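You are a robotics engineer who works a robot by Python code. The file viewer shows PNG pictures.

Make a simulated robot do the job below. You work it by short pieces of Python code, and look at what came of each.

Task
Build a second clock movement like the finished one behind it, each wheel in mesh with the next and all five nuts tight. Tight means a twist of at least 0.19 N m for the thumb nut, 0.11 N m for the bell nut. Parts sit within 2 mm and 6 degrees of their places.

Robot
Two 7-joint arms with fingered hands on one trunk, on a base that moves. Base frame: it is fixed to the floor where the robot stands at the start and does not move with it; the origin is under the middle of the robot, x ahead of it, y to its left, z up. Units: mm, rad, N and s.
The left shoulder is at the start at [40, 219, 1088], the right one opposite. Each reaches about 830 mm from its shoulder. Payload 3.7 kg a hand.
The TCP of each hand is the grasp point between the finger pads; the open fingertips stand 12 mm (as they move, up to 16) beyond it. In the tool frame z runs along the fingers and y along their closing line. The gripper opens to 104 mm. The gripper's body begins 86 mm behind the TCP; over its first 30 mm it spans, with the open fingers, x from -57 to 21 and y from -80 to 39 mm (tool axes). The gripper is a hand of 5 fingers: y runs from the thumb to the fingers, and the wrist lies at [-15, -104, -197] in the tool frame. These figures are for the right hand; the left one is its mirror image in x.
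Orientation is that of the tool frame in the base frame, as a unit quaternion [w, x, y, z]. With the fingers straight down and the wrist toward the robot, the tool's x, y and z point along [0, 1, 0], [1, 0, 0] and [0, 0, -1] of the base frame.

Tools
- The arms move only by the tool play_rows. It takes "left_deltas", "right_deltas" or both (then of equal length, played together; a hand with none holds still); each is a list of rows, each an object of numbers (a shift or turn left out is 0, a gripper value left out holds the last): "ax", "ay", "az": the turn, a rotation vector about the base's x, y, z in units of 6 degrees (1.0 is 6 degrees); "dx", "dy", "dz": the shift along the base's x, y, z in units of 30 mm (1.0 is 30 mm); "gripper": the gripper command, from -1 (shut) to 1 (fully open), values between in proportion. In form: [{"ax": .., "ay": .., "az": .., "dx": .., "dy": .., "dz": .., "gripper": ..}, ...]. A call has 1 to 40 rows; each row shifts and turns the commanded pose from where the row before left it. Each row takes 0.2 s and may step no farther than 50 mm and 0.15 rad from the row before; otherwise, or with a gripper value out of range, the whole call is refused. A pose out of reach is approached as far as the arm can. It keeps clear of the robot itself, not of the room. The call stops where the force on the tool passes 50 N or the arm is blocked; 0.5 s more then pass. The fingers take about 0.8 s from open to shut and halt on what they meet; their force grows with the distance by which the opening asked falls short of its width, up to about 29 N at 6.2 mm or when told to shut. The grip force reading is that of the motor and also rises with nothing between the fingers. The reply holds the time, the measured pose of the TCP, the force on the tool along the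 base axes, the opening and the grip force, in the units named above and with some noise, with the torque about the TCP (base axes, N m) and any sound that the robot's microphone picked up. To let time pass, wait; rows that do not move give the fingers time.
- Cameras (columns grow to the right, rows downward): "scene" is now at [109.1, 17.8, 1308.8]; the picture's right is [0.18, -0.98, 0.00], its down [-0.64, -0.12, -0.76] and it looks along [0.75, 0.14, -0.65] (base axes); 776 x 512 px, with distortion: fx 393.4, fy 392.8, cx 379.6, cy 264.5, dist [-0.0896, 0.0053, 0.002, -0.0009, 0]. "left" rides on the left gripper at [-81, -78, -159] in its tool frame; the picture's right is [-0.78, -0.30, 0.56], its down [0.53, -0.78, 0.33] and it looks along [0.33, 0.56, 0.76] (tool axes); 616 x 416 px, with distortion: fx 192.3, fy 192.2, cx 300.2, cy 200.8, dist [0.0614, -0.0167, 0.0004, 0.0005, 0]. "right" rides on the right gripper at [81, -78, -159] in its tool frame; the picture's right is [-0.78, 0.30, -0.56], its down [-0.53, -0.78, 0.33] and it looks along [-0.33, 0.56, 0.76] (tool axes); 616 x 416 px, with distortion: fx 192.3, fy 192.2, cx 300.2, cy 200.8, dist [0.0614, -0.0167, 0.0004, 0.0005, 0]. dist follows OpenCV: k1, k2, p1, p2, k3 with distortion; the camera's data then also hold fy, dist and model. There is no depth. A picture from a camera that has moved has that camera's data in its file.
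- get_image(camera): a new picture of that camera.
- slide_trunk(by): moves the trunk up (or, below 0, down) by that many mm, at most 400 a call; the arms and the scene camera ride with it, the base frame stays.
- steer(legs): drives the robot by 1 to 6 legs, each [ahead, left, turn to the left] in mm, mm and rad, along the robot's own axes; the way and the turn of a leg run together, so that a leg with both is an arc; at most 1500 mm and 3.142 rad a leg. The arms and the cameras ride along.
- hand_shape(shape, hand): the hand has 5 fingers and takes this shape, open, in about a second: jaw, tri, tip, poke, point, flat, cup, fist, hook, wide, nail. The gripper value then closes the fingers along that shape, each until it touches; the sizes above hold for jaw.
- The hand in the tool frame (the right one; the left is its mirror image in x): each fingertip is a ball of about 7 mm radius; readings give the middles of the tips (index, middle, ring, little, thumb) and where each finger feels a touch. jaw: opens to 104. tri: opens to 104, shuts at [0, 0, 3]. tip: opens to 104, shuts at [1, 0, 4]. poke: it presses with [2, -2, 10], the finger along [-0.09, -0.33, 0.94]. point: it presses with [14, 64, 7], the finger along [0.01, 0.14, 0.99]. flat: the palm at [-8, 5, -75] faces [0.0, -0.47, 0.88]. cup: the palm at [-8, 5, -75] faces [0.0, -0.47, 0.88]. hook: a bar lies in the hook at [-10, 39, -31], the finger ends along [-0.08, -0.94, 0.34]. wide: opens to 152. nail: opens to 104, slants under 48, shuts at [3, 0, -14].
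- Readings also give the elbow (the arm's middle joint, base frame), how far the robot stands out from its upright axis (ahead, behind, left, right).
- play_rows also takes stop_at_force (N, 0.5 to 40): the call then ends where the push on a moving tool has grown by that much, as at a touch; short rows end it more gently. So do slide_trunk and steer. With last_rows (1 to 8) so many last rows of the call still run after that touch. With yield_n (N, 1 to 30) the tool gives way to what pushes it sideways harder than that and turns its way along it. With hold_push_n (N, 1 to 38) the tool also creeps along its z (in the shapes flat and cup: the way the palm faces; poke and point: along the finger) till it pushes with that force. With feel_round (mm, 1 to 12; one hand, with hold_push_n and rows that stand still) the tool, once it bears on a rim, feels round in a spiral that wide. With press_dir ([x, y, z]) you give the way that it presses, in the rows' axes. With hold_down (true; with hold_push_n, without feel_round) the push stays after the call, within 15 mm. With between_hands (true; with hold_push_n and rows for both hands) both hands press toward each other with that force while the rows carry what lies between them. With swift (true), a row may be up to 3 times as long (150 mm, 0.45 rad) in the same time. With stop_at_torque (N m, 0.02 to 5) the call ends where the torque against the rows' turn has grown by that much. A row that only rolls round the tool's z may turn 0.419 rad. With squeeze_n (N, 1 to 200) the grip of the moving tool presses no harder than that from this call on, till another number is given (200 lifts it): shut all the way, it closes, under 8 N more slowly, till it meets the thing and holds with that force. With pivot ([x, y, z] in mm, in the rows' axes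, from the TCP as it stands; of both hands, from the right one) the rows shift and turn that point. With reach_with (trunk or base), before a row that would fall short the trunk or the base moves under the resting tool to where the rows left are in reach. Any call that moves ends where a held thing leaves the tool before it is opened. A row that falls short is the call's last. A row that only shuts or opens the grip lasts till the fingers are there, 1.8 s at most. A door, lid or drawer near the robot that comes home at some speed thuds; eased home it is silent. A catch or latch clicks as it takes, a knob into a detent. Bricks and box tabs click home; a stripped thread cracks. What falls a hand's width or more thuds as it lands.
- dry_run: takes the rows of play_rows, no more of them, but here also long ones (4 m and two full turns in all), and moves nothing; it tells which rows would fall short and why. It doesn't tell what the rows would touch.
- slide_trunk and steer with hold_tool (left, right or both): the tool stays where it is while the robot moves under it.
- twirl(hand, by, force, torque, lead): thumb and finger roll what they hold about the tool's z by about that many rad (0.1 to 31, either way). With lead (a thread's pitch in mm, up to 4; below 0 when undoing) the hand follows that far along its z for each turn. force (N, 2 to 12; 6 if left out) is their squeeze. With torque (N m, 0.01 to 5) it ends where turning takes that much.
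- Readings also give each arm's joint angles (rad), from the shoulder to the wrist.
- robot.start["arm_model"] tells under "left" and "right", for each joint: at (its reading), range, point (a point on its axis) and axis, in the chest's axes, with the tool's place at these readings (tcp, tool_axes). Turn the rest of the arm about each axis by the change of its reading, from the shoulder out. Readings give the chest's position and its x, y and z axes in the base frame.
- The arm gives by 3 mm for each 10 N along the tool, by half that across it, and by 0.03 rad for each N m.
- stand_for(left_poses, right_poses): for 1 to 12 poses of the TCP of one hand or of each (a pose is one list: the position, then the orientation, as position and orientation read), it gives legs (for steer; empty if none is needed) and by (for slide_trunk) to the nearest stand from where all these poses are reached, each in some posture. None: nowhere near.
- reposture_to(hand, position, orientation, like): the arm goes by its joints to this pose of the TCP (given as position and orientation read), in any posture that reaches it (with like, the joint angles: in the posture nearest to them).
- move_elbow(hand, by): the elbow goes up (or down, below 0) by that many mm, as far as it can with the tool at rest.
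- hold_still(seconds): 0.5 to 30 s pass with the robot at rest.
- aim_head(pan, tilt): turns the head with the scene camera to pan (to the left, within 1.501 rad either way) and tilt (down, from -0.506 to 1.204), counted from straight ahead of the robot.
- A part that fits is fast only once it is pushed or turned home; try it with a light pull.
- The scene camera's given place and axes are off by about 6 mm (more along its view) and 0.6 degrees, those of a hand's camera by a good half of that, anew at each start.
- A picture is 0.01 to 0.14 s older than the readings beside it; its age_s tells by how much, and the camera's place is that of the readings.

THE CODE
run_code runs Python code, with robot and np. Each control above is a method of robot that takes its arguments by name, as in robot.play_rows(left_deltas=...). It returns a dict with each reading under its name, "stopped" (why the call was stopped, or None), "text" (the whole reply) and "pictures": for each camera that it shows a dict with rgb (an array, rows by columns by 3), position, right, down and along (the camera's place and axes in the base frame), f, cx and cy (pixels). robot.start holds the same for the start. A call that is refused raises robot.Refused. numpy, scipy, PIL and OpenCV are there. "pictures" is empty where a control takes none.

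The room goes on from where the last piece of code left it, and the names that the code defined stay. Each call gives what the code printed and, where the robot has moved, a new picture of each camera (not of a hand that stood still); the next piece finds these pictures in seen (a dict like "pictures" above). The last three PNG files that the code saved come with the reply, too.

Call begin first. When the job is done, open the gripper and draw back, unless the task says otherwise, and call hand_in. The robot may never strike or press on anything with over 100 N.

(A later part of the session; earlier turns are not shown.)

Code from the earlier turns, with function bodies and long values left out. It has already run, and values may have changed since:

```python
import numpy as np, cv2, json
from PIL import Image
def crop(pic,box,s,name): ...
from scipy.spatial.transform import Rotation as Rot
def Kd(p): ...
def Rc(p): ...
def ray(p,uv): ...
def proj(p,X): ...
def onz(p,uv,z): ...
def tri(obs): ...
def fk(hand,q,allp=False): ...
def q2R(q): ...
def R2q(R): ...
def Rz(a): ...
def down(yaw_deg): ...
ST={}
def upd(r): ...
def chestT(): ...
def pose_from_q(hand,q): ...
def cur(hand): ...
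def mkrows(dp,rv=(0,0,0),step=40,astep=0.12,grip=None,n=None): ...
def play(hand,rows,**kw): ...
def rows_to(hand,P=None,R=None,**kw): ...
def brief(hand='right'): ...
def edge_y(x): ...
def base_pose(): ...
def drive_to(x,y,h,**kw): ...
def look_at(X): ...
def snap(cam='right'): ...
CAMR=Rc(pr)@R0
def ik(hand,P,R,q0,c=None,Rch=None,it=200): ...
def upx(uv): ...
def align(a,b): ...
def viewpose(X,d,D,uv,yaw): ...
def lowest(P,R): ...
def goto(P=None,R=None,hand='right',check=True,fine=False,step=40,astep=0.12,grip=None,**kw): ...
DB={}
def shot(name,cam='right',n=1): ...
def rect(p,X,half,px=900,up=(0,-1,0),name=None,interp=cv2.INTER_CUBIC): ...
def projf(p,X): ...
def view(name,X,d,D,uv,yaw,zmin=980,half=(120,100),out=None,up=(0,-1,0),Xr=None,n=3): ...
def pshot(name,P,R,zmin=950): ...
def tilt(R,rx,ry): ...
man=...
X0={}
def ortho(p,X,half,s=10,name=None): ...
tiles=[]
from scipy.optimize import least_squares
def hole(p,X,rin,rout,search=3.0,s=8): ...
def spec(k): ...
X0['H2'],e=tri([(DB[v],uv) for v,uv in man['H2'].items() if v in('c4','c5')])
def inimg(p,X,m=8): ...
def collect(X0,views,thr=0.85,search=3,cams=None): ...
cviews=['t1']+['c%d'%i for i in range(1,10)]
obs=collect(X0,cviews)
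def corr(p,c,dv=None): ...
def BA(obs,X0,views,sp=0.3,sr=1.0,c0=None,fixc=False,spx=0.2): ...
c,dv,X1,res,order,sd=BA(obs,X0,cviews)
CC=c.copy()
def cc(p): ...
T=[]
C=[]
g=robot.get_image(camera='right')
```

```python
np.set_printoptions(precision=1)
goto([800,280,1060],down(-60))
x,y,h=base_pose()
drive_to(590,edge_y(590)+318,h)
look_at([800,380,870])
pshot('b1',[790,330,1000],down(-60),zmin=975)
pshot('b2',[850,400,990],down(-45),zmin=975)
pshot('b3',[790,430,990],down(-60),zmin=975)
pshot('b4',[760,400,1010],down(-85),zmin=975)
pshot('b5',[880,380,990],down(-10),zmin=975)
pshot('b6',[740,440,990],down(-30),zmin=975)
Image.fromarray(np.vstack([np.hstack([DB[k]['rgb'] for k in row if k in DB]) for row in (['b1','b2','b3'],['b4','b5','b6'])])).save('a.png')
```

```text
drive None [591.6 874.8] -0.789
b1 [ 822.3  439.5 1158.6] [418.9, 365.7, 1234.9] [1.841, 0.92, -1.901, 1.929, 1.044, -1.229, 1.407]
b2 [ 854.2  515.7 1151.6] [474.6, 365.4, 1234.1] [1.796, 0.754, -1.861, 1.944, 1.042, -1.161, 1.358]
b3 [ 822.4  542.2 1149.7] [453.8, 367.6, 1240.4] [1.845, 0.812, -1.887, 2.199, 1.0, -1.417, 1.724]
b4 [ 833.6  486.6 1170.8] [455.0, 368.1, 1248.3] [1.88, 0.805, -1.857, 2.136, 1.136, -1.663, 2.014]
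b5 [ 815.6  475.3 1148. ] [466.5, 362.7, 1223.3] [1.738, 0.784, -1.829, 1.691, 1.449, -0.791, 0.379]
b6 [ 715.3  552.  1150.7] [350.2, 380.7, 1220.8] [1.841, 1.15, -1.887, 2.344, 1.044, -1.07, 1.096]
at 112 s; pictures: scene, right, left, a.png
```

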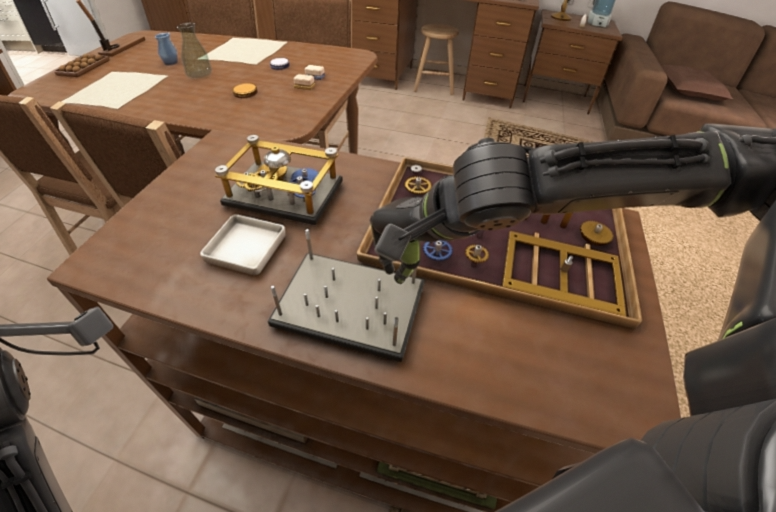

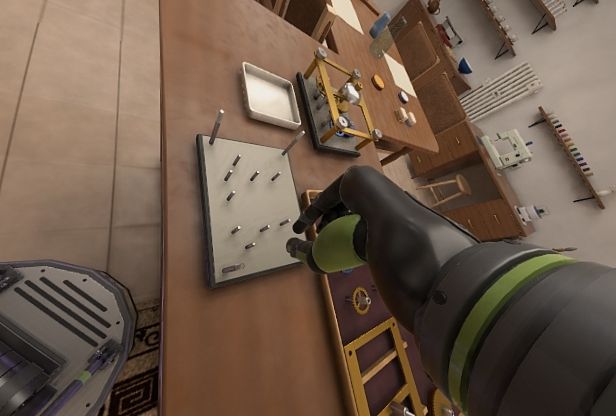

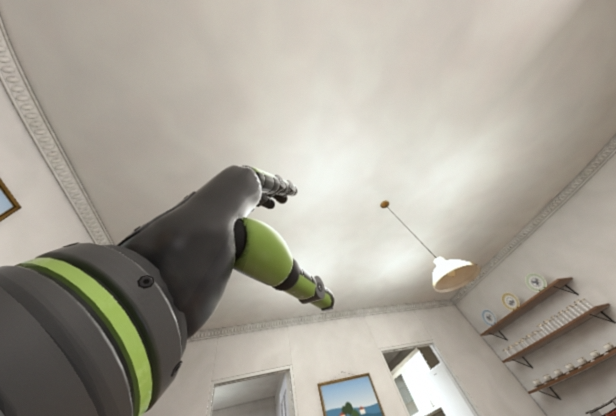

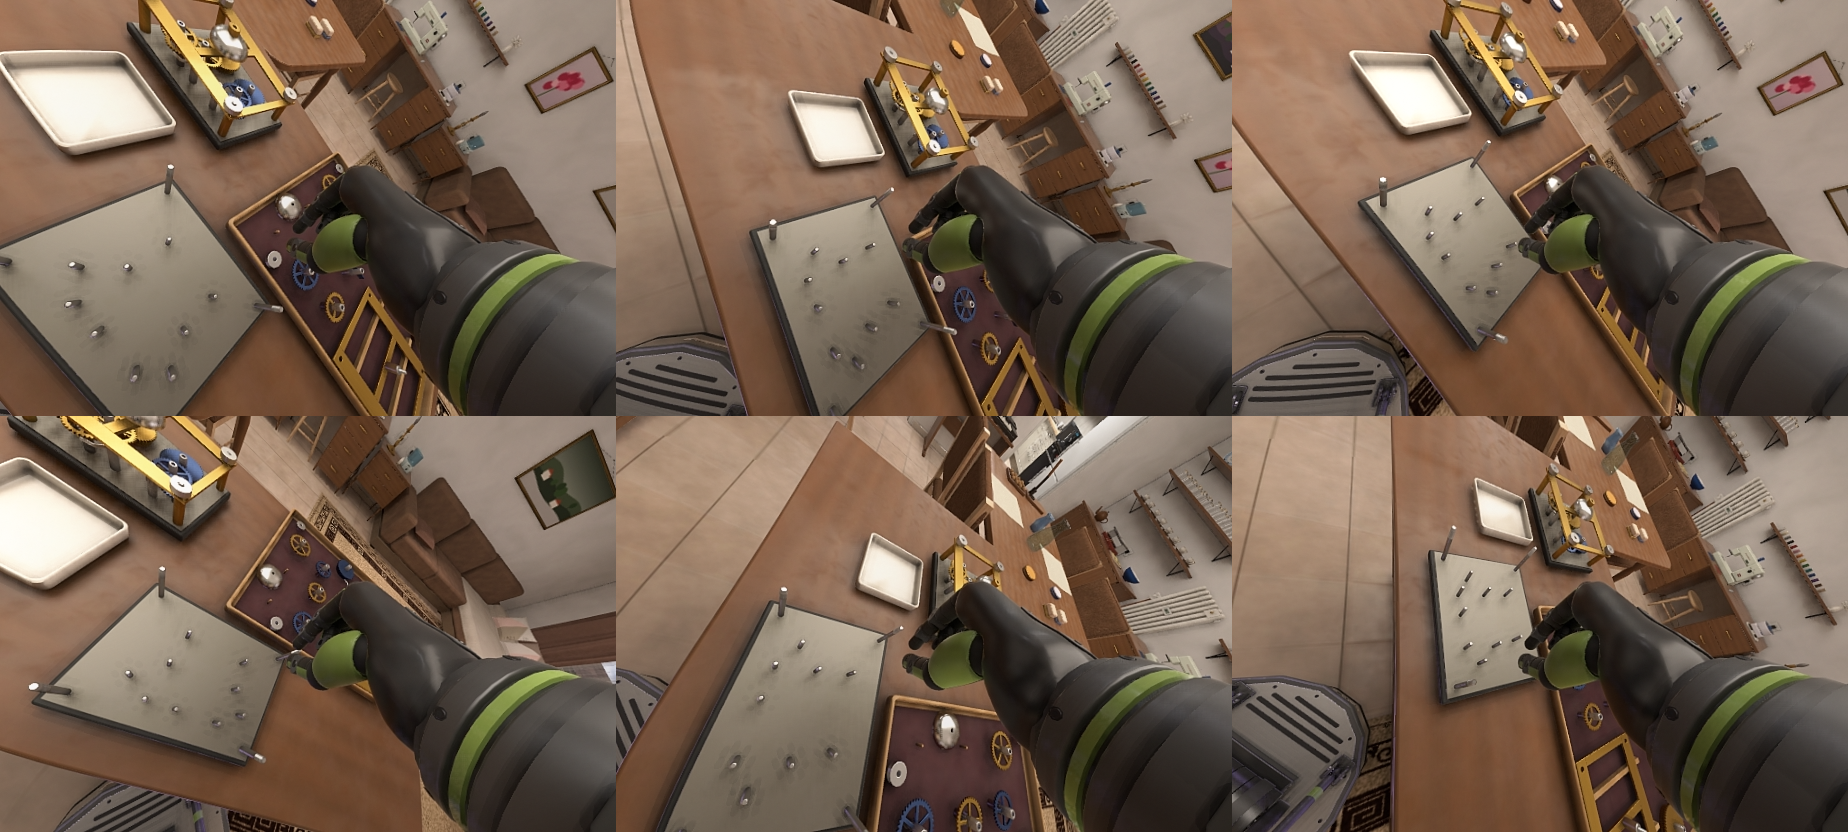

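```python
manp={'pG1':{'b1':(169,241),'b2':(257,244),'b4':(189,218),'b5':(237,257)},
'pG2':{'b1':(128,267),'b2':(229,260),'b4':(169,246),'b5':(203,252)},
'pG3':{'b1':(73,264),'b2':(199,251),'b4':(128,258),'b5':(186,226)},
'pG4':{'b1':(69,304),'b2':(191,280),'b4':(144,283),'b5':(159,247)},
'pANC':{'b1':(94,334),'b2':(203,309),'b4':(176,294),'b5':(144,281)},
'pB1':{'b1':(215,297),'b2':(280,303),'b4':(247,247),'b5':(218,338)},
'pB2':{'b1':(186,331),'b2':(257,330),'b4':(239,274),'b5':(174,349)},
'pB3':{'b1':(172,378),'b2':(246,368),'b4':(245,301),'b5':(127,385)},
'pFLY':{'b1':(133,379),'b2':(221,358),'b4':(218,310),'b5':(117,350)},
'sA':{'b1':(170,167),'b2':(276,189),'b4':(162,153),'b3':(257,143)},
'sB':{'b2':(157,222),'b4':(33,271),'b3':(151,180),'b5':(167,173)},
'sC':{'b1':(281,310),'b2':(338,331)},
'sD':{'b3':(273,340),'b4':(263,343)}}
XP={}
for k,o in manp.items():
    XP[k],e=tri([(cc(DB[v]),uv) for v,uv in o.items()]);print(k,XP[k],e)
tiles=[]
for k,v in [('pG1','b1'),('pG3','b1'),('pG4','b1'),('pB3','b1'),('pG1','b4'),('pB1','b4'),('pFLY','b5'),('pB2','b5'),('sA','b1'),('sB','b4'),('sC','b1'),('sD','b4')]:
    im=ortho(cc(DB[v]),XP[k],15,10).copy()
    for t in range(0,301,50): im[t,:6]=(0,255,0);im[:6,t]=(0,255,0)
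    cv2.putText(im,k,(10,25),0,0.7,(0,255,255),2);tiles.append(im)
Image.fromarray(np.vstack([np.hstack(tiles[i:i+4]) for i in range(0,12,4)])).save('a.png')
rect(cc(DB['b6']),[850,455,890],(130,90),1200,name='b.png',up=(0,0,1))
```

```text
pG1 [857.6 412.1 908.1] [0.7, 2.1, 1.9, 0.9]
pG2 [852.8 449.6 906. ] [0.4, 0.1, 1.0, 1.1]
pG3 [874.7 476.7 906.9] [1.4, 1.0, 1.4, 1.0]
pG4 [847.5 490.  904.1] [0.5, 0.8, 1.1, 1.1]
pANC [815.8 486.8 909.6] [0.5, 0.5, 1.1, 0.8]
pB1 [777.2 404.  905.4] [0.1, 1.5, 2.9, 1.5]
pB2 [767.  439.4 904.3] [1.6, 0.8, 2.1, 1.0]
pB3 [745.6 463.3 914.1] [1.0, 0.4, 1.9, 1.1]
pFLY [766.8 481.9 910.6] [0.9, 0.6, 1.4, 2.1]
sA [915.7 384.2 954.3] [0.4, 0.9, 0.9, 0.4]
sB [903.6 509.2 956.4] [0.5, 0.9, 0.5, 0.3]
sC [730.1 365.9 951.7] [0.8, 0.8]
sD [720.  491.5 953.7] [0.4, 0.4]
at 112 s; pictures: a.png, b.png
```

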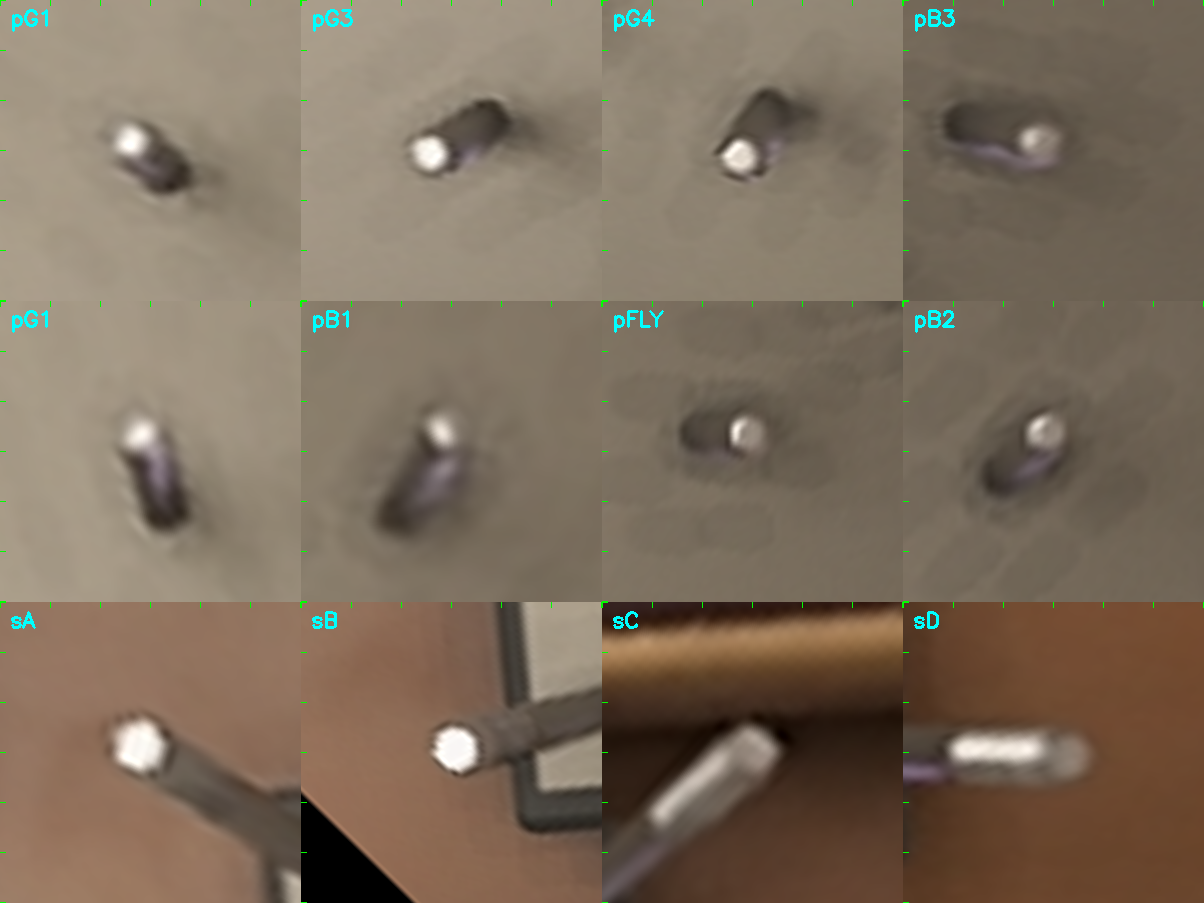

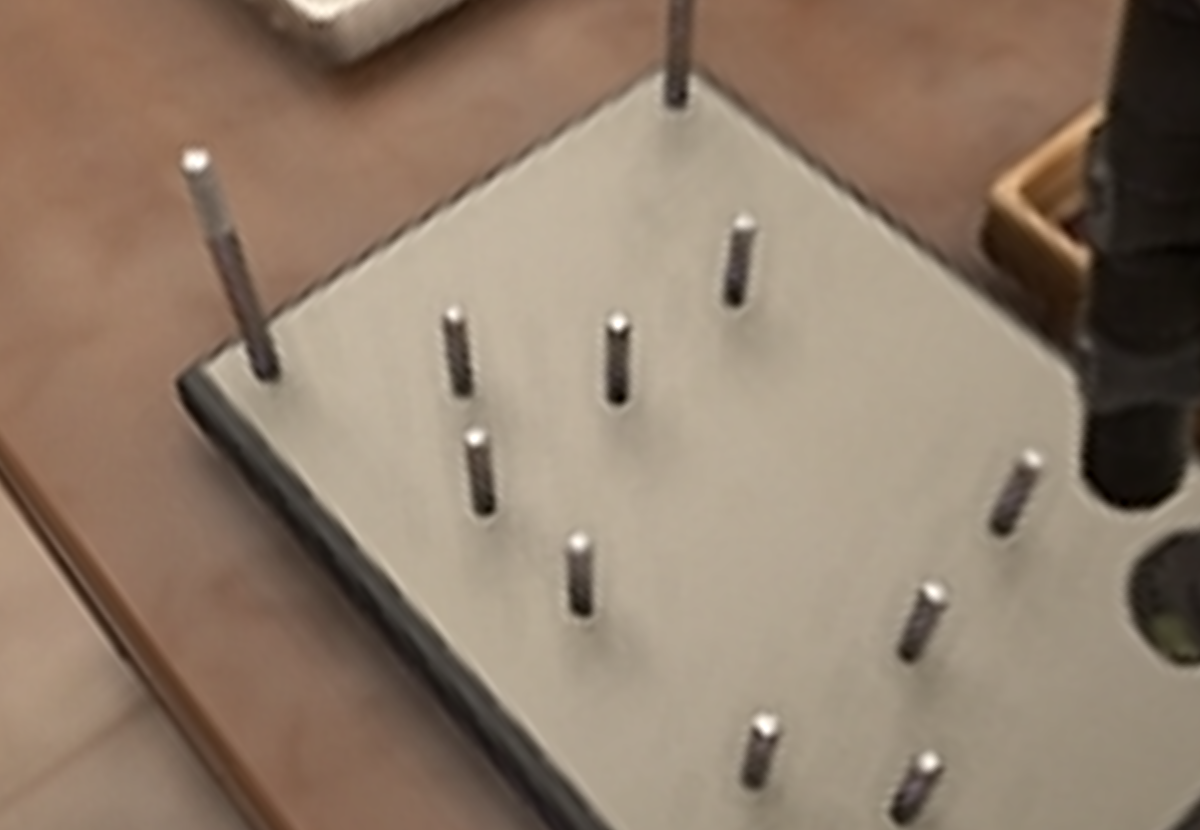

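```python
def blob(p,X,rin,rout,search=3.0,s=8):
    half=rout+search+0.5
    im=ortho(p,X,half,s).astype(np.float32);g=im[...,0]*.35+im[...,1]*.6+im[...,2]*.05
    m=int(rout*s);yy,xx=np.mgrid[-m:m+1,-m:m+1]/s;r=np.hypot(xx,yy)
    T=(1/(1+np.exp((r-rin)/0.35))).astype(np.float32);M=(r<=rout).astype(np.float32)
    res=cv2.matchTemplate(g,T,cv2.TM_CCOEFF_NORMED,mask=M);res[~np.isfinite(res)]=0
    j,i=np.unravel_index(res.argmax(),res.shape);sc_=float(res[j,i]);di=dj=0
    if 0<i<res.shape[1]-1 and 0<j<res.shape[0]-1:
        di=.5*(res[j,i-1]-res[j,i+1])/(res[j,i-1]-2*res[j,i]+res[j,i+1]);dj=.5*(res[j-1,i]-res[j+1,i])/(res[j-1,i]-2*res[j,i]+res[j+1,i])
    else: sc_=0
    c=g.shape[0]//2
    W=np.array([X[0]-(i+di+m-c)/s,X[1]+(j+dj+m-c)/s,X[2]])
    return projf(p,W)[0],sc_,W
def detect(k,p,X,search=3):
    if k[0]=='p': return blob(p,X,1.7,2.8,search)
    if k[0]=='s': return blob(p,X,2.4,3.6,search)
    return hole(p,X,*spec(k.split('_')[-1]),search=search)
def collect(X0,views,thr=0.85,search=3,thrp=0.72,dv=None):
    obs=[]
    for k,X in X0.items():
        for v in views:
            p=corr(DB[v],CC,None if dv is None else dv.get(v))
            if not inimg(p,X) or np.linalg.norm(X-p['position'])>420: continue
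            uv,sc_,W=detect(k,p,X,search)
            if sc_>(thrp if k[0] in 'ps' else thr): obs.append((k,v,uv,sc_))
    return obs
for k in XP: XP[k][2]=907 if k[0]=='p' else 954.5
bviews=['b%d'%i for i in range(1,7)]
XA={**X1,**XP}
for it in range(2):
    obs=collect(XA,cviews+bviews,search=3.5 if it==0 else 1.5,dv=None if it==0 else dv)
    c,dv,X2,res,order,sd=BA(obs,XA,cviews+bviews,c0=np.zeros(6),sp=0.4);XA.update(X2)
    print('c',c,sd[:6],'rms',np.sqrt((res**2).mean()),np.median(np.abs(res)),len(obs))
for v in bviews+['c8','c9']: print(v,dv[v],sum(o[1]==v for o in obs),sum(o[1]==v and o[0][0] not in 'ps' for o in obs))
for o,r in zip(order,res):
    if np.linalg.norm(r)>0.5: print(o[0],o[1],r,round(o[3],2))
for k in XA: print(k,XA[k],sum(o[0]==k for o in obs))
```

```text
c [ 0.9 -0.5 -7.4  1.1 -1.9  1.1] [1.  0.7 1.3 1.2 1.2 1.2] rms 0.08640631192393601 0.04629500980206558 207
c [ 1.3 -0.6 -7.8  0.9 -1.5  1.1] [0.9 0.6 1.2 1.2 1.1 1.1] rms 0.09041379324857068 0.04707467268700327 218
b1 [-0.2 -0.6 -0.2 -0.7  0.9  1.5] 15 4
b2 [-0.1 -0.9 -0.3 -0.5  0.2  0.1] 14 3
b3 [-1.2  0.   0.2 -0.   0.8 -0.2] 11 0
b4 [ 0.2 -0.2  0.7 -0.3  0.  -0.4] 13 2
b5 [ 0.4  0.1 -0.6 -0.1 -0.8 -0.9] 13 2
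b6 [-1.2  2.  -0.2  1.4  0.2 -0.4] 13 2
c8 [ 0.2  0.1 -0.6  0.5 -0.6 -0.1] 15 10
c9 [ 0.1  0.   0.9  0.2  0.  -0.1] 10 4
ANC [650.9 116.1 915.4] 8
B1 [667.4  33.6 898.2] 5
B2 [713.9 276.3 904.7] 7
B3 [731.  117.  910.4] 7
BELL [819.6 222.7 885.5] 9
FLY [650.2 191.3 916.7] 8
G1 [428.4  96.4 898.5] 5
G2 [807.  102.8 904.5] 5
G3 [720.3 191.6 910.6] 6
G4 [644.1 271.1 916.8] 11
H1 [583.2 174.5 881.6] 9
H2 [397.5 162.1 881.6] 5
H3 [574.6 300.3 881.9] 8
H4 [389.1 288.1 882. ] 3
N1 [833.2  30.6 880.4] 5
N2 [761.4 307.3 880.7] 9
N3 [543.2  17.7 880.1] 3
N4 [492.3   8.4 880.5] 2
NB [595.7  29.5 880.3] 3
P1 [612.2  98.2 920.5] 6
P2 [572.3  95.1 920.4] 6
P3 [532.5  92.3 920.6] 5
P4 [492.6  89.2 920.7] 4
pG1 [858.8 411.5 913.8] 8
pG2 [853.3 449.5 913.6] 8
pG3 [875.3 476.  913.6] 7
pG4 [847.4 488.9 913.4] 6
pANC [816.6 486.  913.7] 6
pB1 [779.3 404.  913.4] 9
pB2 [769.6 439.3 913.8] 8
pB3 [746.4 462.2 914.1] 6
pFLY [768.3 480.7 914.4] 5
sA [916.4 383.8 955.6] 8
sB [904.6 509.3 955.9] 5
sC [731.2 366.7 956.1] 3
sD [720.  491.5 954.5] 0
at 112 s; pictures: none, as the robot has not moved
```

```python
CC=c.copy()
fv=['f1','f2','f3','f4','f5']
# rough seeds from raw pixels
manf={'f_G1':{'f1':(89,146),'f2':(164,176),'f4':(128,134),'f5':(119,119)},
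'f_G2':{'f1':(49,187),'f2':(141,210),'f4':(102,178),'f5':(106,140)},
'f_G3':{'f2':(83,224),'f4':(28,194),'f5':(44,135)},
'f_G4':{'f2':(112,255),'f4':(72,232)},
'f_B1':{'f1':(191,199),'f2':(233,213),'f4':(207,183)},
'f_B2':{'f1':(178,235),'f2':(225,242),'f5':(204,185)},
'f_B3':{'f1':(187,268),'f2':(230,270),'f4':(200,240),'f5':(221,207)},
'f_FLY':{'f1':(147,281),'f2':(206,281),'f4':(175,252)},
'f_NB':{'f1':(129,204),'f2':(206,223),'f4':(194,211),'f5':(189,124)},
'f_N1':{'f2':(121,89),'f4':(89,22),'f5':(72,16)},
'f_N2':{'f1':(262,197),'f2':(290,210),'f4':(266,188),'f5':(253,155)},
'f_N3':{'f1':(198,320),'f2':(244,314),'f4':(212,279),'f5':(250,231)}}
XF={}
for k,o in manf.items():
    XF[k],e=tri([(cc(DB[v]),uv) for v,uv in o.items()]);print(k,XF[k],e)
fviews=fv+['c8','c9','b1','b4']
for it in range(2):
    obsf=collect(XF,fviews,thr=0.7,search=2.5 if it==0 else 1.2,dv=None if it==0 else dvf)
    c_,dvf,X2,res,order,sd=BA(obsf,XF,fviews,c0=CC,fixc=True,sp=0.4);XF.update(X2)
    print('rms',np.sqrt((res**2).mean()),len(obsf))
for k in XF: print(k,XF[k],sum(o[0]==k for o in obsf))
# rigid map finished -> new
ks=['G1','G2','G3','G4','B1','B2','B3','FLY']
A=np.array([XF['f_'+k][:2] for k in ks]);B=np.array([XA['p'+k][:2] for k in ks])
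def rigid(A,B):
    a=A-A.mean(0);b=B-B.mean(0);th=np.arctan2((a[:,0]*b[:,1]-a[:,1]*b[:,0]).sum(),(a*b).sum());R=Rz(th)[:2,:2];return R,B.mean(0)-R@A.mean(0),th
Rf,tf,th=rigid(A,B);print(np.degrees(th),(A@Rf.T+tf-B).round(2).tolist())
for k in('f_NB','f_N1','f_N2','f_N3'): print(k,Rf@XF[k][:2]+tf)
print('posts axis',np.degrees(np.arctan2(*(XA['sA']-XA['sC'])[1::-1])),'plate',np.degrees(np.arctan2(*(XA['H1']-XA['H2'])[1::-1])))
```

```text
f_G1 [1120.1  189.2  911. ] [1.4, 1.2, 1.8, 0.9]
f_G2 [1114.8  227.2  919.6] [1.0, 1.1, 1.1, 0.5]
f_G3 [1137.   253.7  925.1] [1.3, 1.0, 0.5]
f_G4 [1108.   266.6  927.5] [0.9, 0.9]
f_B1 [1038.3  181.1  910.1] [1.3, 0.6, 0.8]
f_B2 [1029.8  217.3  920.7] [1.7, 1.6, 0.4]
f_B3 [1006.5  240.1  925.5] [1.8, 0.7, 1.7, 1.2]
f_FLY [1026.7  260.2  926.3] [1.0, 1.7, 0.8]
f_NB [1078.9  215.   977.3] [1.3, 1.9, 0.9, 0.2]
f_N1 [1177.6  160.1  952.3] [0.7, 1.2, 0.8]
f_N2 [989.9 142.5 948.8] [1.3, 0.8, 0.5, 0.6]
f_N3 [979.6 271.2 951.2] [0.7, 1.3, 1.5, 0.4]
rms 0.08670559082751086 40
rms 0.11185185901561913 45
f_G1 [1120.1  189.2  911. ] 0
f_G2 [1114.2  227.1  920.6] 6
f_G3 [1136.4  253.6  926.4] 5
f_G4 [1108.6  266.4  932.5] 3
f_B1 [1038.3  181.1  910.1] 0
f_B2 [1030.4  217.1  920.4] 7
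f_B3 [1007.3  240.2  926.5] 7
f_FLY [1029.1  258.4  932.5] 6
f_NB [1079.   215.3  979.1] 6
f_N1 [1177.3  160.2  952.1] 1
f_N2 [989.9 142.5 948.8] 0
f_N3 [980.6 270.5 952.4] 4
0.2474321928541844 [[0.7, 0.27], [0.15, 0.17], [0.25, 0.24], [0.32, 0.1], [-1.57, -0.65], [0.09, -0.03], [0.07, 0.05], [-0.01, -0.14]]
f_NB [818.3 437.8]
f_N1 [916.9 383. ]
f_N2 [729.5 364.5]
f_N3 [719.6 492.5]
posts axis 5.254522671229339 plate 3.811470058796222
at 112 s; pictures: none, as the robot has not moved
```

```python
# mean (corrected) camera pose in the tool frame, tip shape
Ps=[];Rs=[]
for k,p in DB.items():
    t,Rt=p['tool'];q=cc(p);Ps.append(Rt.T@(q['position']-t));Rs.append(Rc(q)@Rt)
CT=np.mean(Ps,0);RT=Rot.from_matrix(np.array(Rs)).mean().as_matrix();print(CT,np.std(Ps,0))
def tool_from_cam(q):
    Rt=Rc(q).T@RT;return q['position']-Rt@CT,Rt
def toolcam(p):
    q=dict(p);q['position']=CT;q['right'],q['down'],q['along']=RT;return q
def gcmd(gap): return float(np.clip(gap/52-1,-1,1))
def circ(C,r,R=np.eye(3),n=60):
    a=np.linspace(0,2*np.pi,n);return np.array(C)+r*np.c_[np.cos(a),np.sin(a),0*a]@R.T
def draw(v,W,col=(0,255,0),line=True):
    uv=projf(v,W)
    if line and len(uv)>1: cv2.polylines(v['rgb'],[np.round(uv*16).astype(np.int32)],False,col,1,cv2.LINE_AA,4)
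    else:
        for u in uv: cv2.circle(v['rgb'],tuple(np.round(u*16).astype(int)),32,col,-1,cv2.LINE_AA,4)
def tipview(p,half=35,px=700,tips=True):
    v=rect(toolcam(p),[0,0,5],half,px,up=(0,0,-1))
    if tips:
        for t in (ST['right_fingertips'][0],ST['right_fingertips'][4]): draw(v,circ(t,7,Rc(v).T))
    return v
goto([640,430,990],down(-45))
ims=[]
for gap in (24,10):
    play('right',mkrows([0,0,0],grip=gcmd(gap)));upd(robot.hold_still(seconds=0.5));print(ST['right_finger_gap'],ST['right_fingertips'])
    ims.append(tipview(shot('tmp',n=3))['rgb'])
Image.fromarray(np.hstack(ims)).save('a.png');del DB['tmp']
```

```text
[  84.2  -83.  -166.2] [1.  1.1 0.7]
DRY: right hand would fall short: row 3 (row 3: joint 4 at its end (1 is at the shoulder); short by 24.0 mm and 0.052 rad; the last pose is in reach with the trunk moved by -100.0 mm; with reach_with the robot looks for a place from which the rows are in reach)
22.5 [[-0.7, 19.4, 4.2], [-8.4, -4.5, -46.9], [-24.6, -6.9, -54.3], [-35.7, -8.6, -61.7], [-0.2, -20.6, 2.5]]
9.5 [[1.0, 12.0, 4.1], [-8.7, -3.8, -47.3], [-25.1, -6.6, -56.5], [-36.7, -7.6, -62.5], [-0.2, -13.5, 2.9]]
at 115 s; pictures: scene, right, a.png
```

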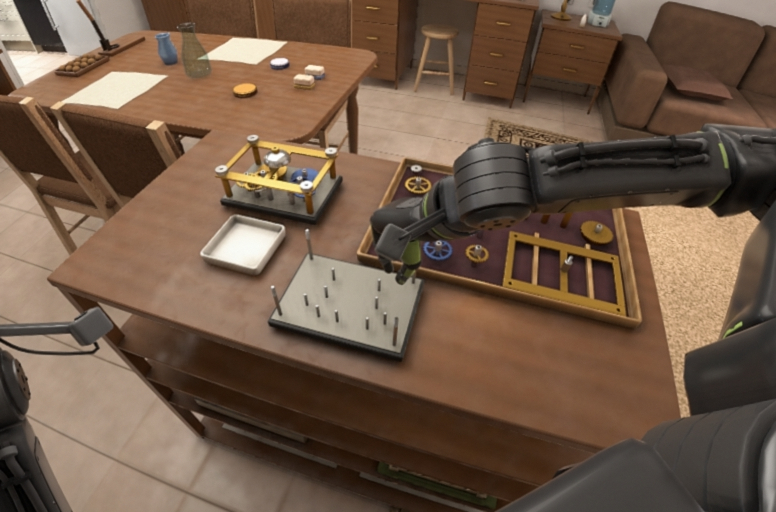

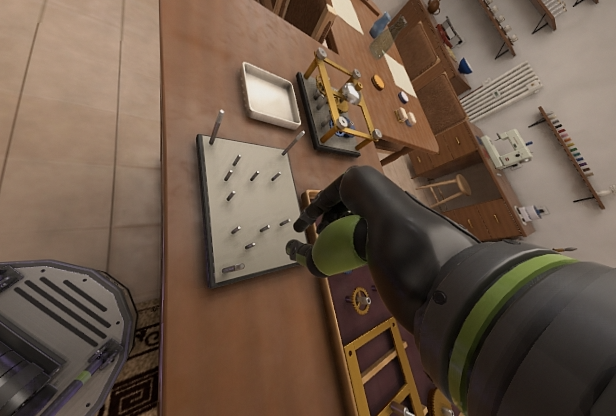

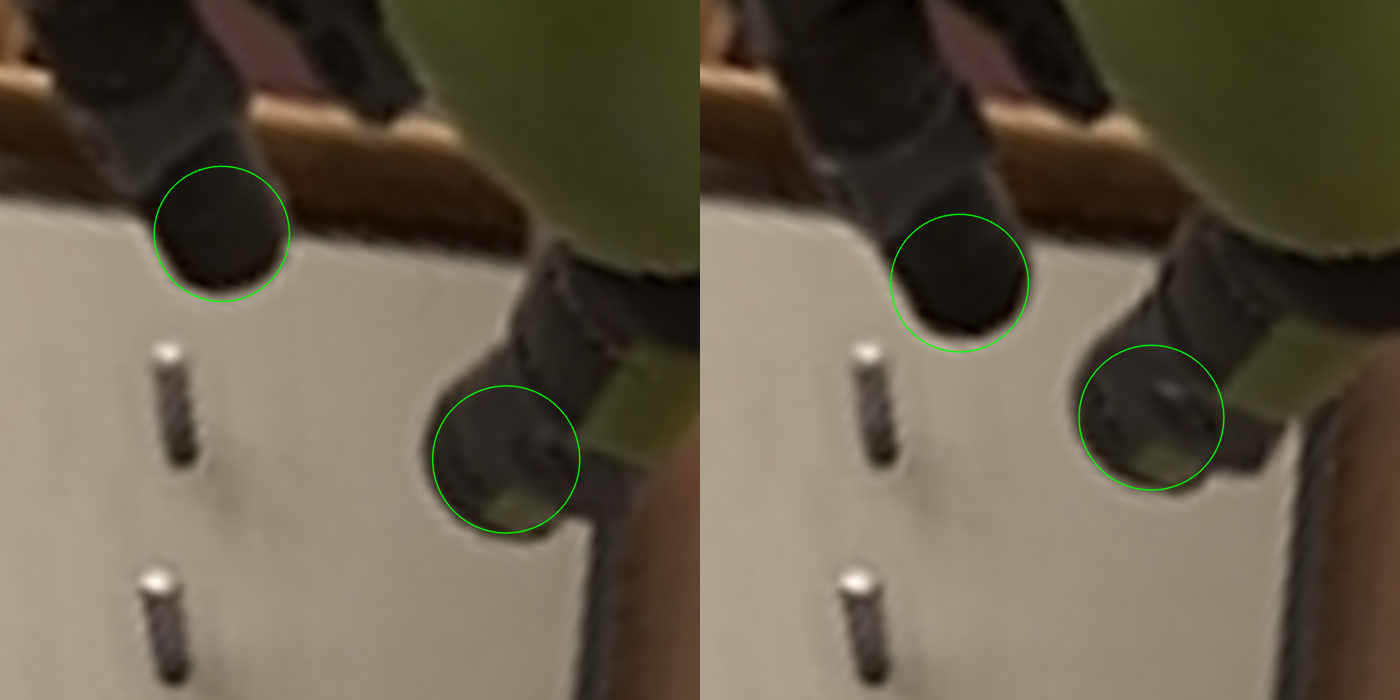

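```python
def chan(rgb,kind):
    r=rgb.astype(np.float32)
    return (r[...,1]+r[...,0])/2-r[...,2] if kind=='G' else r[...,2]-r[...,0]*0.9
def samp(img,uv): 
    return cv2.remap(img,uv[None,:,0].astype(np.float32),uv[None,:,1].astype(np.float32),cv2.INTER_CUBIC,borderValue=0)[0]
AN=np.linspace(0,2*np.pi,720,endpoint=False)
def ringspec(p,img,C,r,R=np.eye(3)):
    W=np.array(C)+r*np.c_[np.cos(AN),np.sin(AN),0*AN]@R.T
    return np.fft.rfft(samp(img,projf(p,W)))/360
WH={}
for k,vs,rr in [('G1',['c4','c5'],(28,37)),('G2',['t1','c2','c7'],(24,32)),('G3',['t1','c2','c1'],(20,28)),('G4',['t1','c1','c7'],(16,24)),('B1',['c4','c3'],(26,35)),('B2',['t1','c1','c7'],(22,30)),('B3',['t1','c2','c3'],(18,26))]:
    best=[]
    ps=[corr(DB[v],CC,dv[v]) for v in vs];ims=[chan(p['rgb'],k[0]) for p in ps]
    for dz in np.arange(10,26,0.5):
        for r in np.arange(*rr,0.5):
            Sx=[ringspec(p,im,XA[k]-[0,0,dz],r) for p,im in zip(ps,ims)]
            S_=np.abs(np.sum(Sx,0));N=20+S_[20:80].argmax()
            best.append((S_[N]/len(vs),dz,r,N,np.degrees(-np.angle(np.sum(Sx,0)[N])/N)))
    b=max(best);WH[k]=dict(dz=b[1],r=b[2],N=int(b[3]),ph=b[4]);print(k,np.round(b,2))
for a,b in [('G1','G2'),('G2','G3'),('G3','G4'),('G4','ANC'),('B1','B2'),('B2','B3'),('B3','FLY')]:
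    d=XA['p'+b]-XA['p'+a];print(a,b,np.linalg.norm(d[:2]).round(2),np.degrees(np.arctan2(d[1],d[0])).round(1))
```

```text
G1 [ 1.7 15.  33.  48.   0.7]
G2 [ 7.3 15.  28.  42.  -0.9]
G3 [ 9.2 14.  23.5 36.  -1.9]
G4 [ 6.1 14.5 19.5 30.  -3.3]
B1 [ 8.7 15.  30.  45.   3.2]
B2 [10.1 14.  25.5 39.  -1.5]
B3 [ 9.3 15.  22.  33.  -2.5]
G1 G2 38.36 98.3
G2 G3 34.47 50.4
G3 G4 30.68 155.2
G4 ANC 30.97 -174.6
B1 B2 36.63 105.5
B2 B3 32.55 135.3
B3 FLY 28.64 40.3
at 115 s; pictures: none, as the robot has not moved
```

```python
print(goto([930,520,1150],down(-30)))
print(goto([1010,590,1230],down(45)),brief(),ST['right_joint angles'])
look_at(cur('right')[0]+[0,0,40])
s=shot('hs',cam='scene',n=3);t,Rt=cur('right')
sv=dict(s);sv['position']=Rt.T@(s['position']-t);sv['right'],sv['down'],sv['along']=Rc(s)@Rt
print(sv['position'])
v=rect(sv,[0,0,-40],90,1000,up=(0,0,-1))
for y in range(-80,81,20): draw(v,np.array([[0,y,20],[0,y,-120]]),(0,200,0))
for z in range(-120,21,20): draw(v,np.array([[0,-80,z],[0,80,z]]),(0,200,0) if z else (255,0,0))
for tp in ST['right_fingertips']: draw(v,circ(tp,7,Rc(v).T),(0,255,255))
Image.fromarray(v['rgb']).save('a.png');del DB['hs']
```

```text
True
True t=119.4 right p=[1012.3  587.8 1229.4] yaw=45.4 z=(0.003,0.001,-1.000) F=[-0.7, -0.2, -0.7] T=[0.0, -0.03, -0.02] gap=10.8 gf=0.1 stop=None [1.901, 0.042, -1.262, 0.895, 2.032, -1.473, -0.59]
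[ 380.9  -66.1 -213. ]
at 121 s; pictures: scene, right, a.png
```

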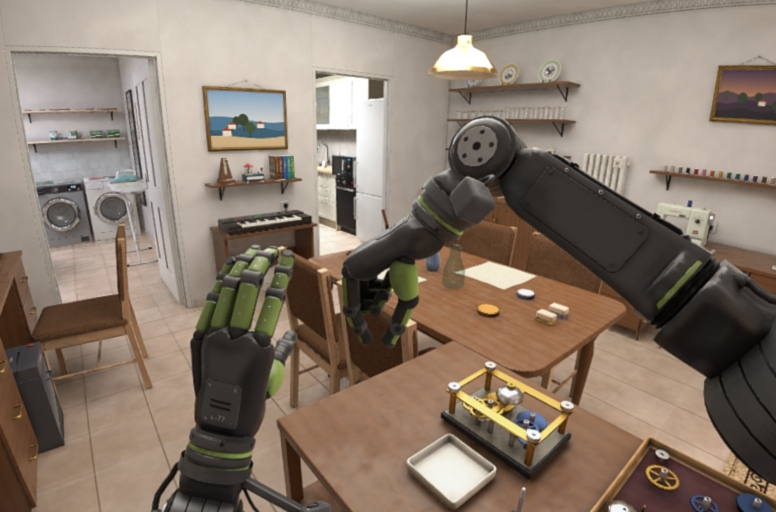

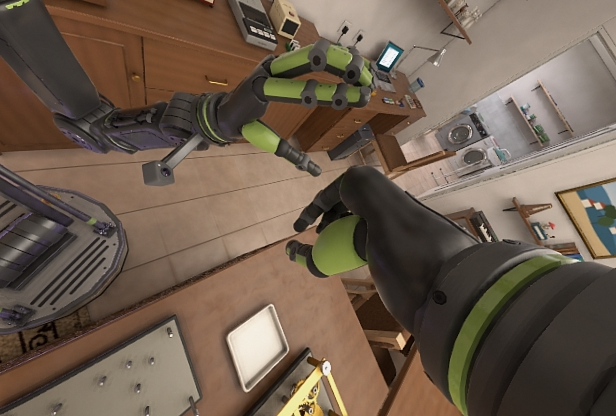

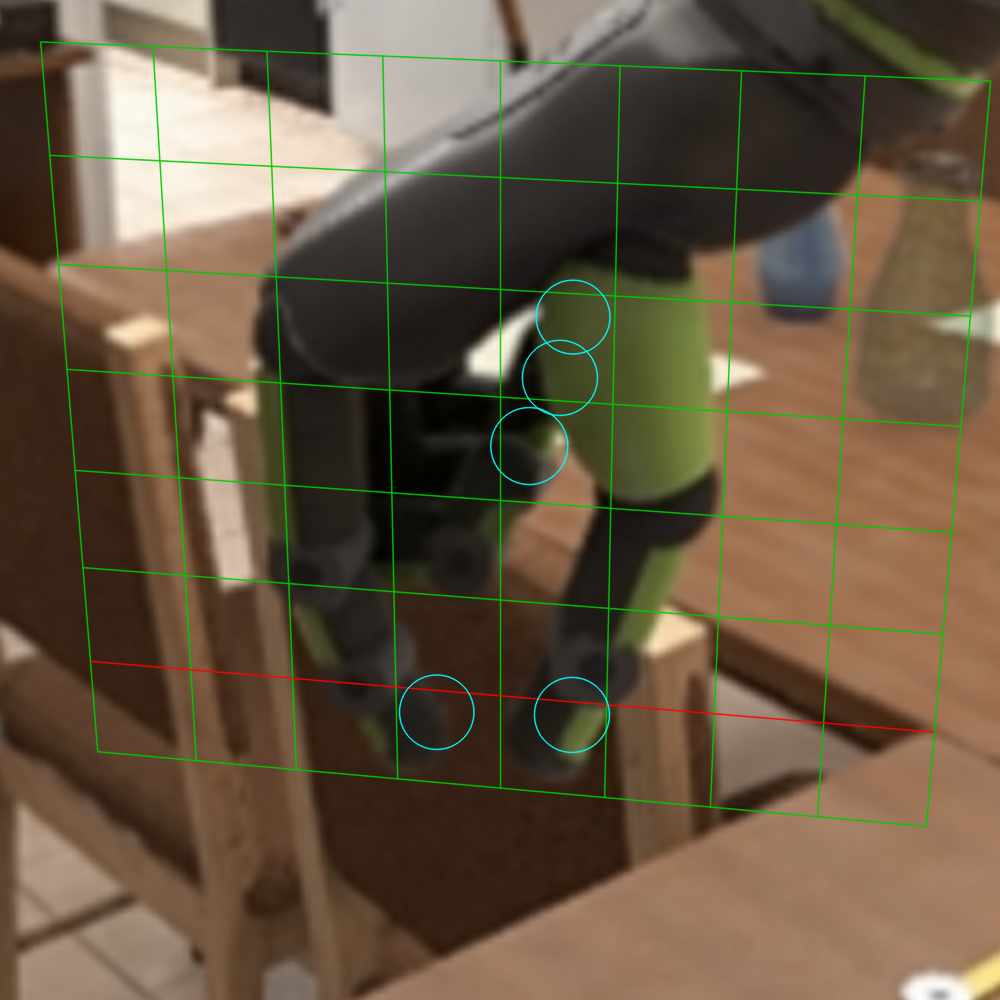

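```python
def handcaps(gap):
    e=(gap-10)/2
    ch=[[((0.5,12+e,4),7),((3,20+e*.8,-6),8),((6,30+e*.55,-23),9),((12,32,-65),10)],
        [((0,-13-e,3),7.5),((0,-22-e*.8,-10),9),((3,-32-e*.5,-42),12),((5,-28,-80),15)],
        [((-9,-4,-47),7),((-9,4,-27),9),((-9,28,-27),9),((-9,32,-68),10)],
        [((-25,-7,-56),7),((-26,2,-35),9),((-28,27,-31),9),((-29,30,-72),10)],
        [((-37,-8,-62),7),((-40,0,-43),9),((-45,22,-40),9),((-48,26,-78),10)]]
    pts=[]
    for c_ in ch:
        for (a,ra),(b,rb) in zip(c_[:-1],c_[1:]):
            for t in np.linspace(0,1,8): pts.append(np.r_[np.array(a)*(1-t)+np.array(b)*t,ra*(1-t)+rb*t])
    return np.array(pts)
def clear(P,R,gap,obst):
    H=handcaps(gap);W=P+H[:,:3]@R.T;best=(99,None)
    for n,(x,y,zt,r) in obst.items():
        dr=np.maximum(np.hypot(W[:,0]-x,W[:,1]-y)-r,0);dz=np.maximum(W[:,2]-zt,0)
        d=(np.hypot(dr,dz)-H[:,3]).min()
        if d<best[0]: best=(d,n)
    return best
XA['sD']=XA['sB']+XA['sC']-XA['sA']
order9=['G1','B1','G2','B2','G3','B3','G4','FLY','ANC']
intray=set(order9+['P1','P2','P3','P4','N1','N2','N3','N4','NB','BELL','PLATE'])
def tray_obst(skip,present=None):
    o={}
    for k in (intray if present is None else present):
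        if k==skip: continue
        if k=='PLATE':
            cpl=(XA['H1']+XA['H2']+XA['H3']+XA['H4'])/4;o[k]=(cpl[0],cpl[1],925,6);continue
        X=XA[k];o[k]=(X[0],X[1],X[2],{'P':7,'N':12}.get(k[0],5) if k!='BELL' else 26)
        if k in WH: o[k+'d']=(X[0],X[1],X[2]-14,WH[k]['r']+1)
    return o
def base_obst(placed):
    o={k:(XA[k][0],XA[k][1],956,3) for k in('sA','sB','sC','sD')}
    for k in placed: o[k]=(XA['p'+k][0],XA['p'+k][1],XA[k][2]+16,5)
    return o
pres=set(intray)
for i,k in enumerate(order9):
    line=[]
    for yaw in range(-110,21,10):
        a=clear(XA[k]-[0,0,1.5],down(yaw),22,tray_obst(k,pres))
        b=clear(np.r_[XA['p'+k][:2],XA[k][2]+16-1.5],down(yaw+1),18,base_obst(order9[:i]))
        line.append(f'{yaw}:{a[0]:.0f}/{b[0]:.0f}')
    print(k,' '.join(line));pres.discard(k)
```

```text
G1 -110:46/47 -100:51/41 -90:47/35 -80:41/30 -70:35/25 -60:30/21 -50:24/19 -40:20/18 -30:17/20 -20:15/21 -10:15/21 0:18/17 10:19/13 20:16/9
B1 -110:42/11 -100:42/9 -90:39/2 -80:38/-2 -70:38/2 -60:36/6 -50:35/9 -40:35/12 -30:36/17 -20:36/22 -10:34/28 0:33/27 10:34/22 20:35/17
G2 -110:34/9 -100:38/7 -90:40/6 -80:41/7 -70:38/9 -60:35/11 -50:31/14 -40:28/17 -30:25/20 -20:24/23 -10:23/25 0:24/28 10:25/29 20:28/26
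B2 -110:21/10 -100:23/7 -90:27/6 -80:30/5 -70:32/6 -60:35/8 -50:30/11 -40:26/13 -30:22/16 -20:19/19 -10:17/22 0:16/25 10:16/27 20:17/26
G3 -110:27/3 -100:26/8 -90:25/13 -80:26/16 -70:27/19 -60:29/21 -50:31/24 -40:34/26 -30:34/23 -20:31/20 -10:29/17 0:28/13 10:28/8 20:30/3
B3 -110:33/12 -100:36/13 -90:40/10 -80:42/6 -70:45/4 -60:48/-1 -50:53/-5 -40:48/-5 -30:44/-1 -20:41/4 -10:39/9 0:38/13 10:38/15 20:40/18
G4 -110:39/14 -100:38/12 -90:38/12 -80:39/12 -70:42/8 -60:41/5 -50:39/3 -40:38/1 -30:38/1 -20:37/1 -10:38/3 0:42/6 10:45/8 20:47/11
FLY -110:35/5 -100:34/8 -90:35/11 -80:37/14 -70:40/15 -60:37/18 -50:35/19 -40:35/14 -30:36/10 -20:36/8 -10:38/7 0:42/6 10:44/3 20:46/1
ANC -110:15/16 -100:15/19 -90:16/22 -80:18/21 -70:20/18 -60:21/14 -50:22/10 -40:24/6 -30:19/2 -20:15/-1 -10:10/-4 0:6/-4 10:3/-2 20:1/1
at 121 s; pictures: none, as the robot has not moved
```

```python
MAP={k:v.copy() for k,v in XA.items() if k!='sD'}
LAST={}
def locate(n=2,settle=0.5,skip=(),verbose=False):
    if settle: upd(robot.hold_still(seconds=settle))
    p=cc(shot('last',n=n))
    ob=[]
    for k,X in MAP.items():
        if k in skip or not inimg(p,X) or np.linalg.norm(X-p['position'])>400: continue
        uv,sc_,W=detect(k,p,X,2.2)
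        if sc_>(0.78 if k[0] in 'ps' else 0.85): ob.append((k,uv))
    q=p;rms=0
    for it in range(3):
        if not ob: break
        Xs=np.array([MAP[k] for k,_ in ob]);Us=np.array([u for _,u in ob]);w=np.array([0.2 if k[0] in 'ps' else 0.12 for k,_ in ob])[:,None]
        def f(d): return np.r_[((projf(corr(p,np.zeros(6),d),Xs)-Us)/w).ravel(),d/np.r_[.5,.5,.5,1.1,1.1,1.1]]
        s=least_squares(f,np.zeros(6),loss='soft_l1');q=corr(p,np.zeros(6),s.x)
        e=np.linalg.norm(projf(q,Xs)-Us,axis=1);rms=np.sqrt((e**2).mean())
        if e.max()<0.55: break
        ob=[o for o,x in zip(ob,e) if x<max(0.55,e.max()*0.8)]
    P,R=tool_from_cam(q);LAST.update(p=q,P=P,R=R,ob=[k for k,_ in ob],rms=rms)
    if verbose: print('loc',P,'read',cur('right')[0],'cam',tool_from_cam(p)[0],'n',len(ob),'rms %.2f'%rms)
    return P,R
def servo(P,R,off=np.zeros(3),tol=0.2,atol=0.004,it=5,verbose=True,**kw):
    """bring the tool point `off` to P with orientation R"""
    for i in range(it+1):
        p,r=locate(**kw)
        rv=Rot.from_matrix(R@r.T).as_rotvec();e=np.array(P)-(p+r@off)
        if verbose: print('  err',e.round(2).tolist(),(rv*1000).round(1).tolist(),'n',len(LAST['ob']),'rms %.2f'%LAST['rms'])
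        if (np.abs(e[:2]).max()<tol and abs(e[2])<3*tol and np.abs(rv).max()<atol) or i==it: break
        if np.abs(rv).max()<atol*0.7: rv=np.zeros(3);dp=e
        else: dp=np.array(P)-R@off-p
        r_=play('right',mkrows(dp,rv,step=20))
        if r_['stopped']: print('STOP',r_['stopped']);break
    return p,r
def travel(P,R,zs=1010):
    p0,_=cur('right')
    if p0[2]<zs-5 and not goto([p0[0],p0[1],zs],None): return False
    return goto([P[0],P[1],max(zs,P[2])],R) and (P[2]>=zs or goto(P,R,step=25))
print(goto([880,400,1100],down(-30)),goto([620,200,1050],down(-70)))
play('right',mkrows([0,0,0],grip=gcmd(24)))
k='G1';Rk=down(-85)
print(travel(MAP[k]+[0,0,22],Rk),brief(),ST['right_joint angles'])
servo(MAP[k]+[0,0,22],Rk);print(LAST['ob'])
look_at(MAP[k])
```

```text
True True
True t=131.0 right p=[429.1  98.8 920.7] yaw=-85.4 z=(-0.002,-0.004,-1.000) F=[-0.4, 0.1, -0.2] T=[-0.01, -0.03, 0.01] gap=23.9 gf=0.1 stop=None [1.611, 1.534, -1.878, 1.37, 1.194, -0.784, 0.761]
  err [-0.79, -1.9, -0.7] [4.4, -4.0, 7.3] n 11 rms 0.09
  err [0.25, 0.76, 1.34] [-0.1, 1.4, -4.5] n 11 rms 0.08
  err [0.42, -0.29, -0.01] [0.1, 1.7, -4.4] n 11 rms 0.09
  err [-0.21, -0.07, 0.54] [-3.3, 3.5, 6.3] n 11 rms 0.09
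  err [0.5, 0.1, -0.04] [-0.3, 2.0, -0.9] n 11 rms 0.09
  err [-0.32, -0.39, -0.29] [0.3, 2.3, -0.8] n 11 rms 0.10
['ANC', 'B1', 'H1', 'H2', 'N3', 'N4', 'NB', 'P1', 'P2', 'P3', 'P4']
at 138 s; pictures: scene, right
```

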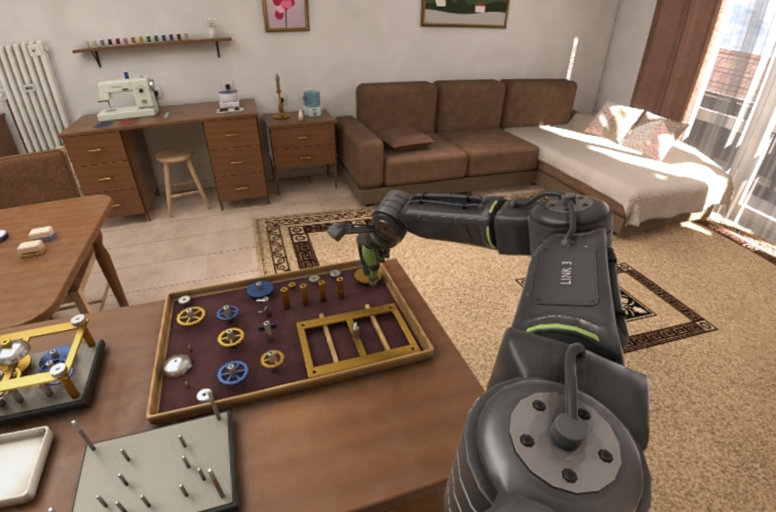

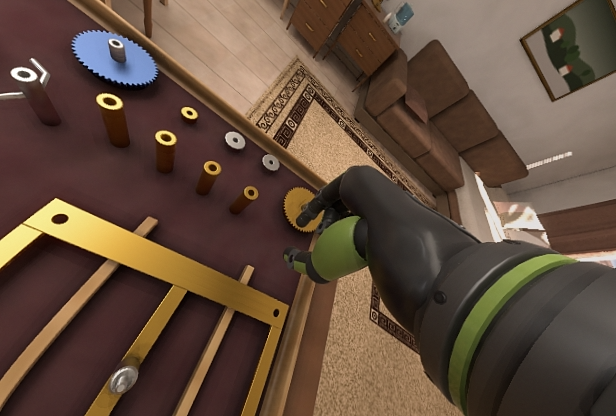

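```python
def axisline(v,X,R=np.eye(3),L=40,r=5,col=(0,255,0)):
    draw(v,circ(X,r,R),col)
def closeview(name,X=None,half=45,px=900,marks=(),p=None):
    p=LAST['p'] if p is None else p
    X=LAST['P']+[0,0,-10] if X is None else X
    v=rect(p,X,half,px,up=(0,0,1))
    for m in marks: draw(v,*m) if isinstance(m,tuple) else draw(v,m)
    if name: Image.fromarray(v['rgb']).save(name)
    return v
r=play('right',mkrows(MAP[k]+[0,0,4]-LAST['P'],step=10),stop_at_force=4);print(brief())
p,r=servo(MAP[k]+[0,0,4],Rk,tol=0.35,it=2)
r=play('right',mkrows(MAP[k]+[0,0,-1.5]-LAST['P'],step=3),stop_at_force=4);print(brief())
locate(verbose=True)
closeview('a.png',marks=[circ(MAP[k],5),circ(MAP[k]-[0,0,14.5],WH[k]['r'])]);
```

```text
t=139.6 right p=[427.1  96.1 900.3] yaw=-85.0 z=(0.002,-0.002,-1.000) F=[0.4, 0.0, 0.2] T=[0.03, 0.02, 0.02] gap=23.9 gf=0.0 stop=None
  err [0.35, 0.72, 0.93] [0.8, 1.9, -0.9] n 10 rms 0.08
  err [0.13, 0.05, -0.51] [1.0, 2.1, -0.9] n 10 rms 0.08
t=142.1 right p=[428.3  96.8 896.5] yaw=-85.0 z=(0.002,-0.002,-1.000) F=[-0.5, -0.2, 0.8] T=[0.02, 0.02, -0.05] gap=23.9 gf=0.1 stop=None
loc [428.5  97.2 897.3] read [427.9  96.7 896.3] cam [427.6  95.7 898. ] n 8 rms 0.07
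at 143 s; pictures: scene, right, a.png
```

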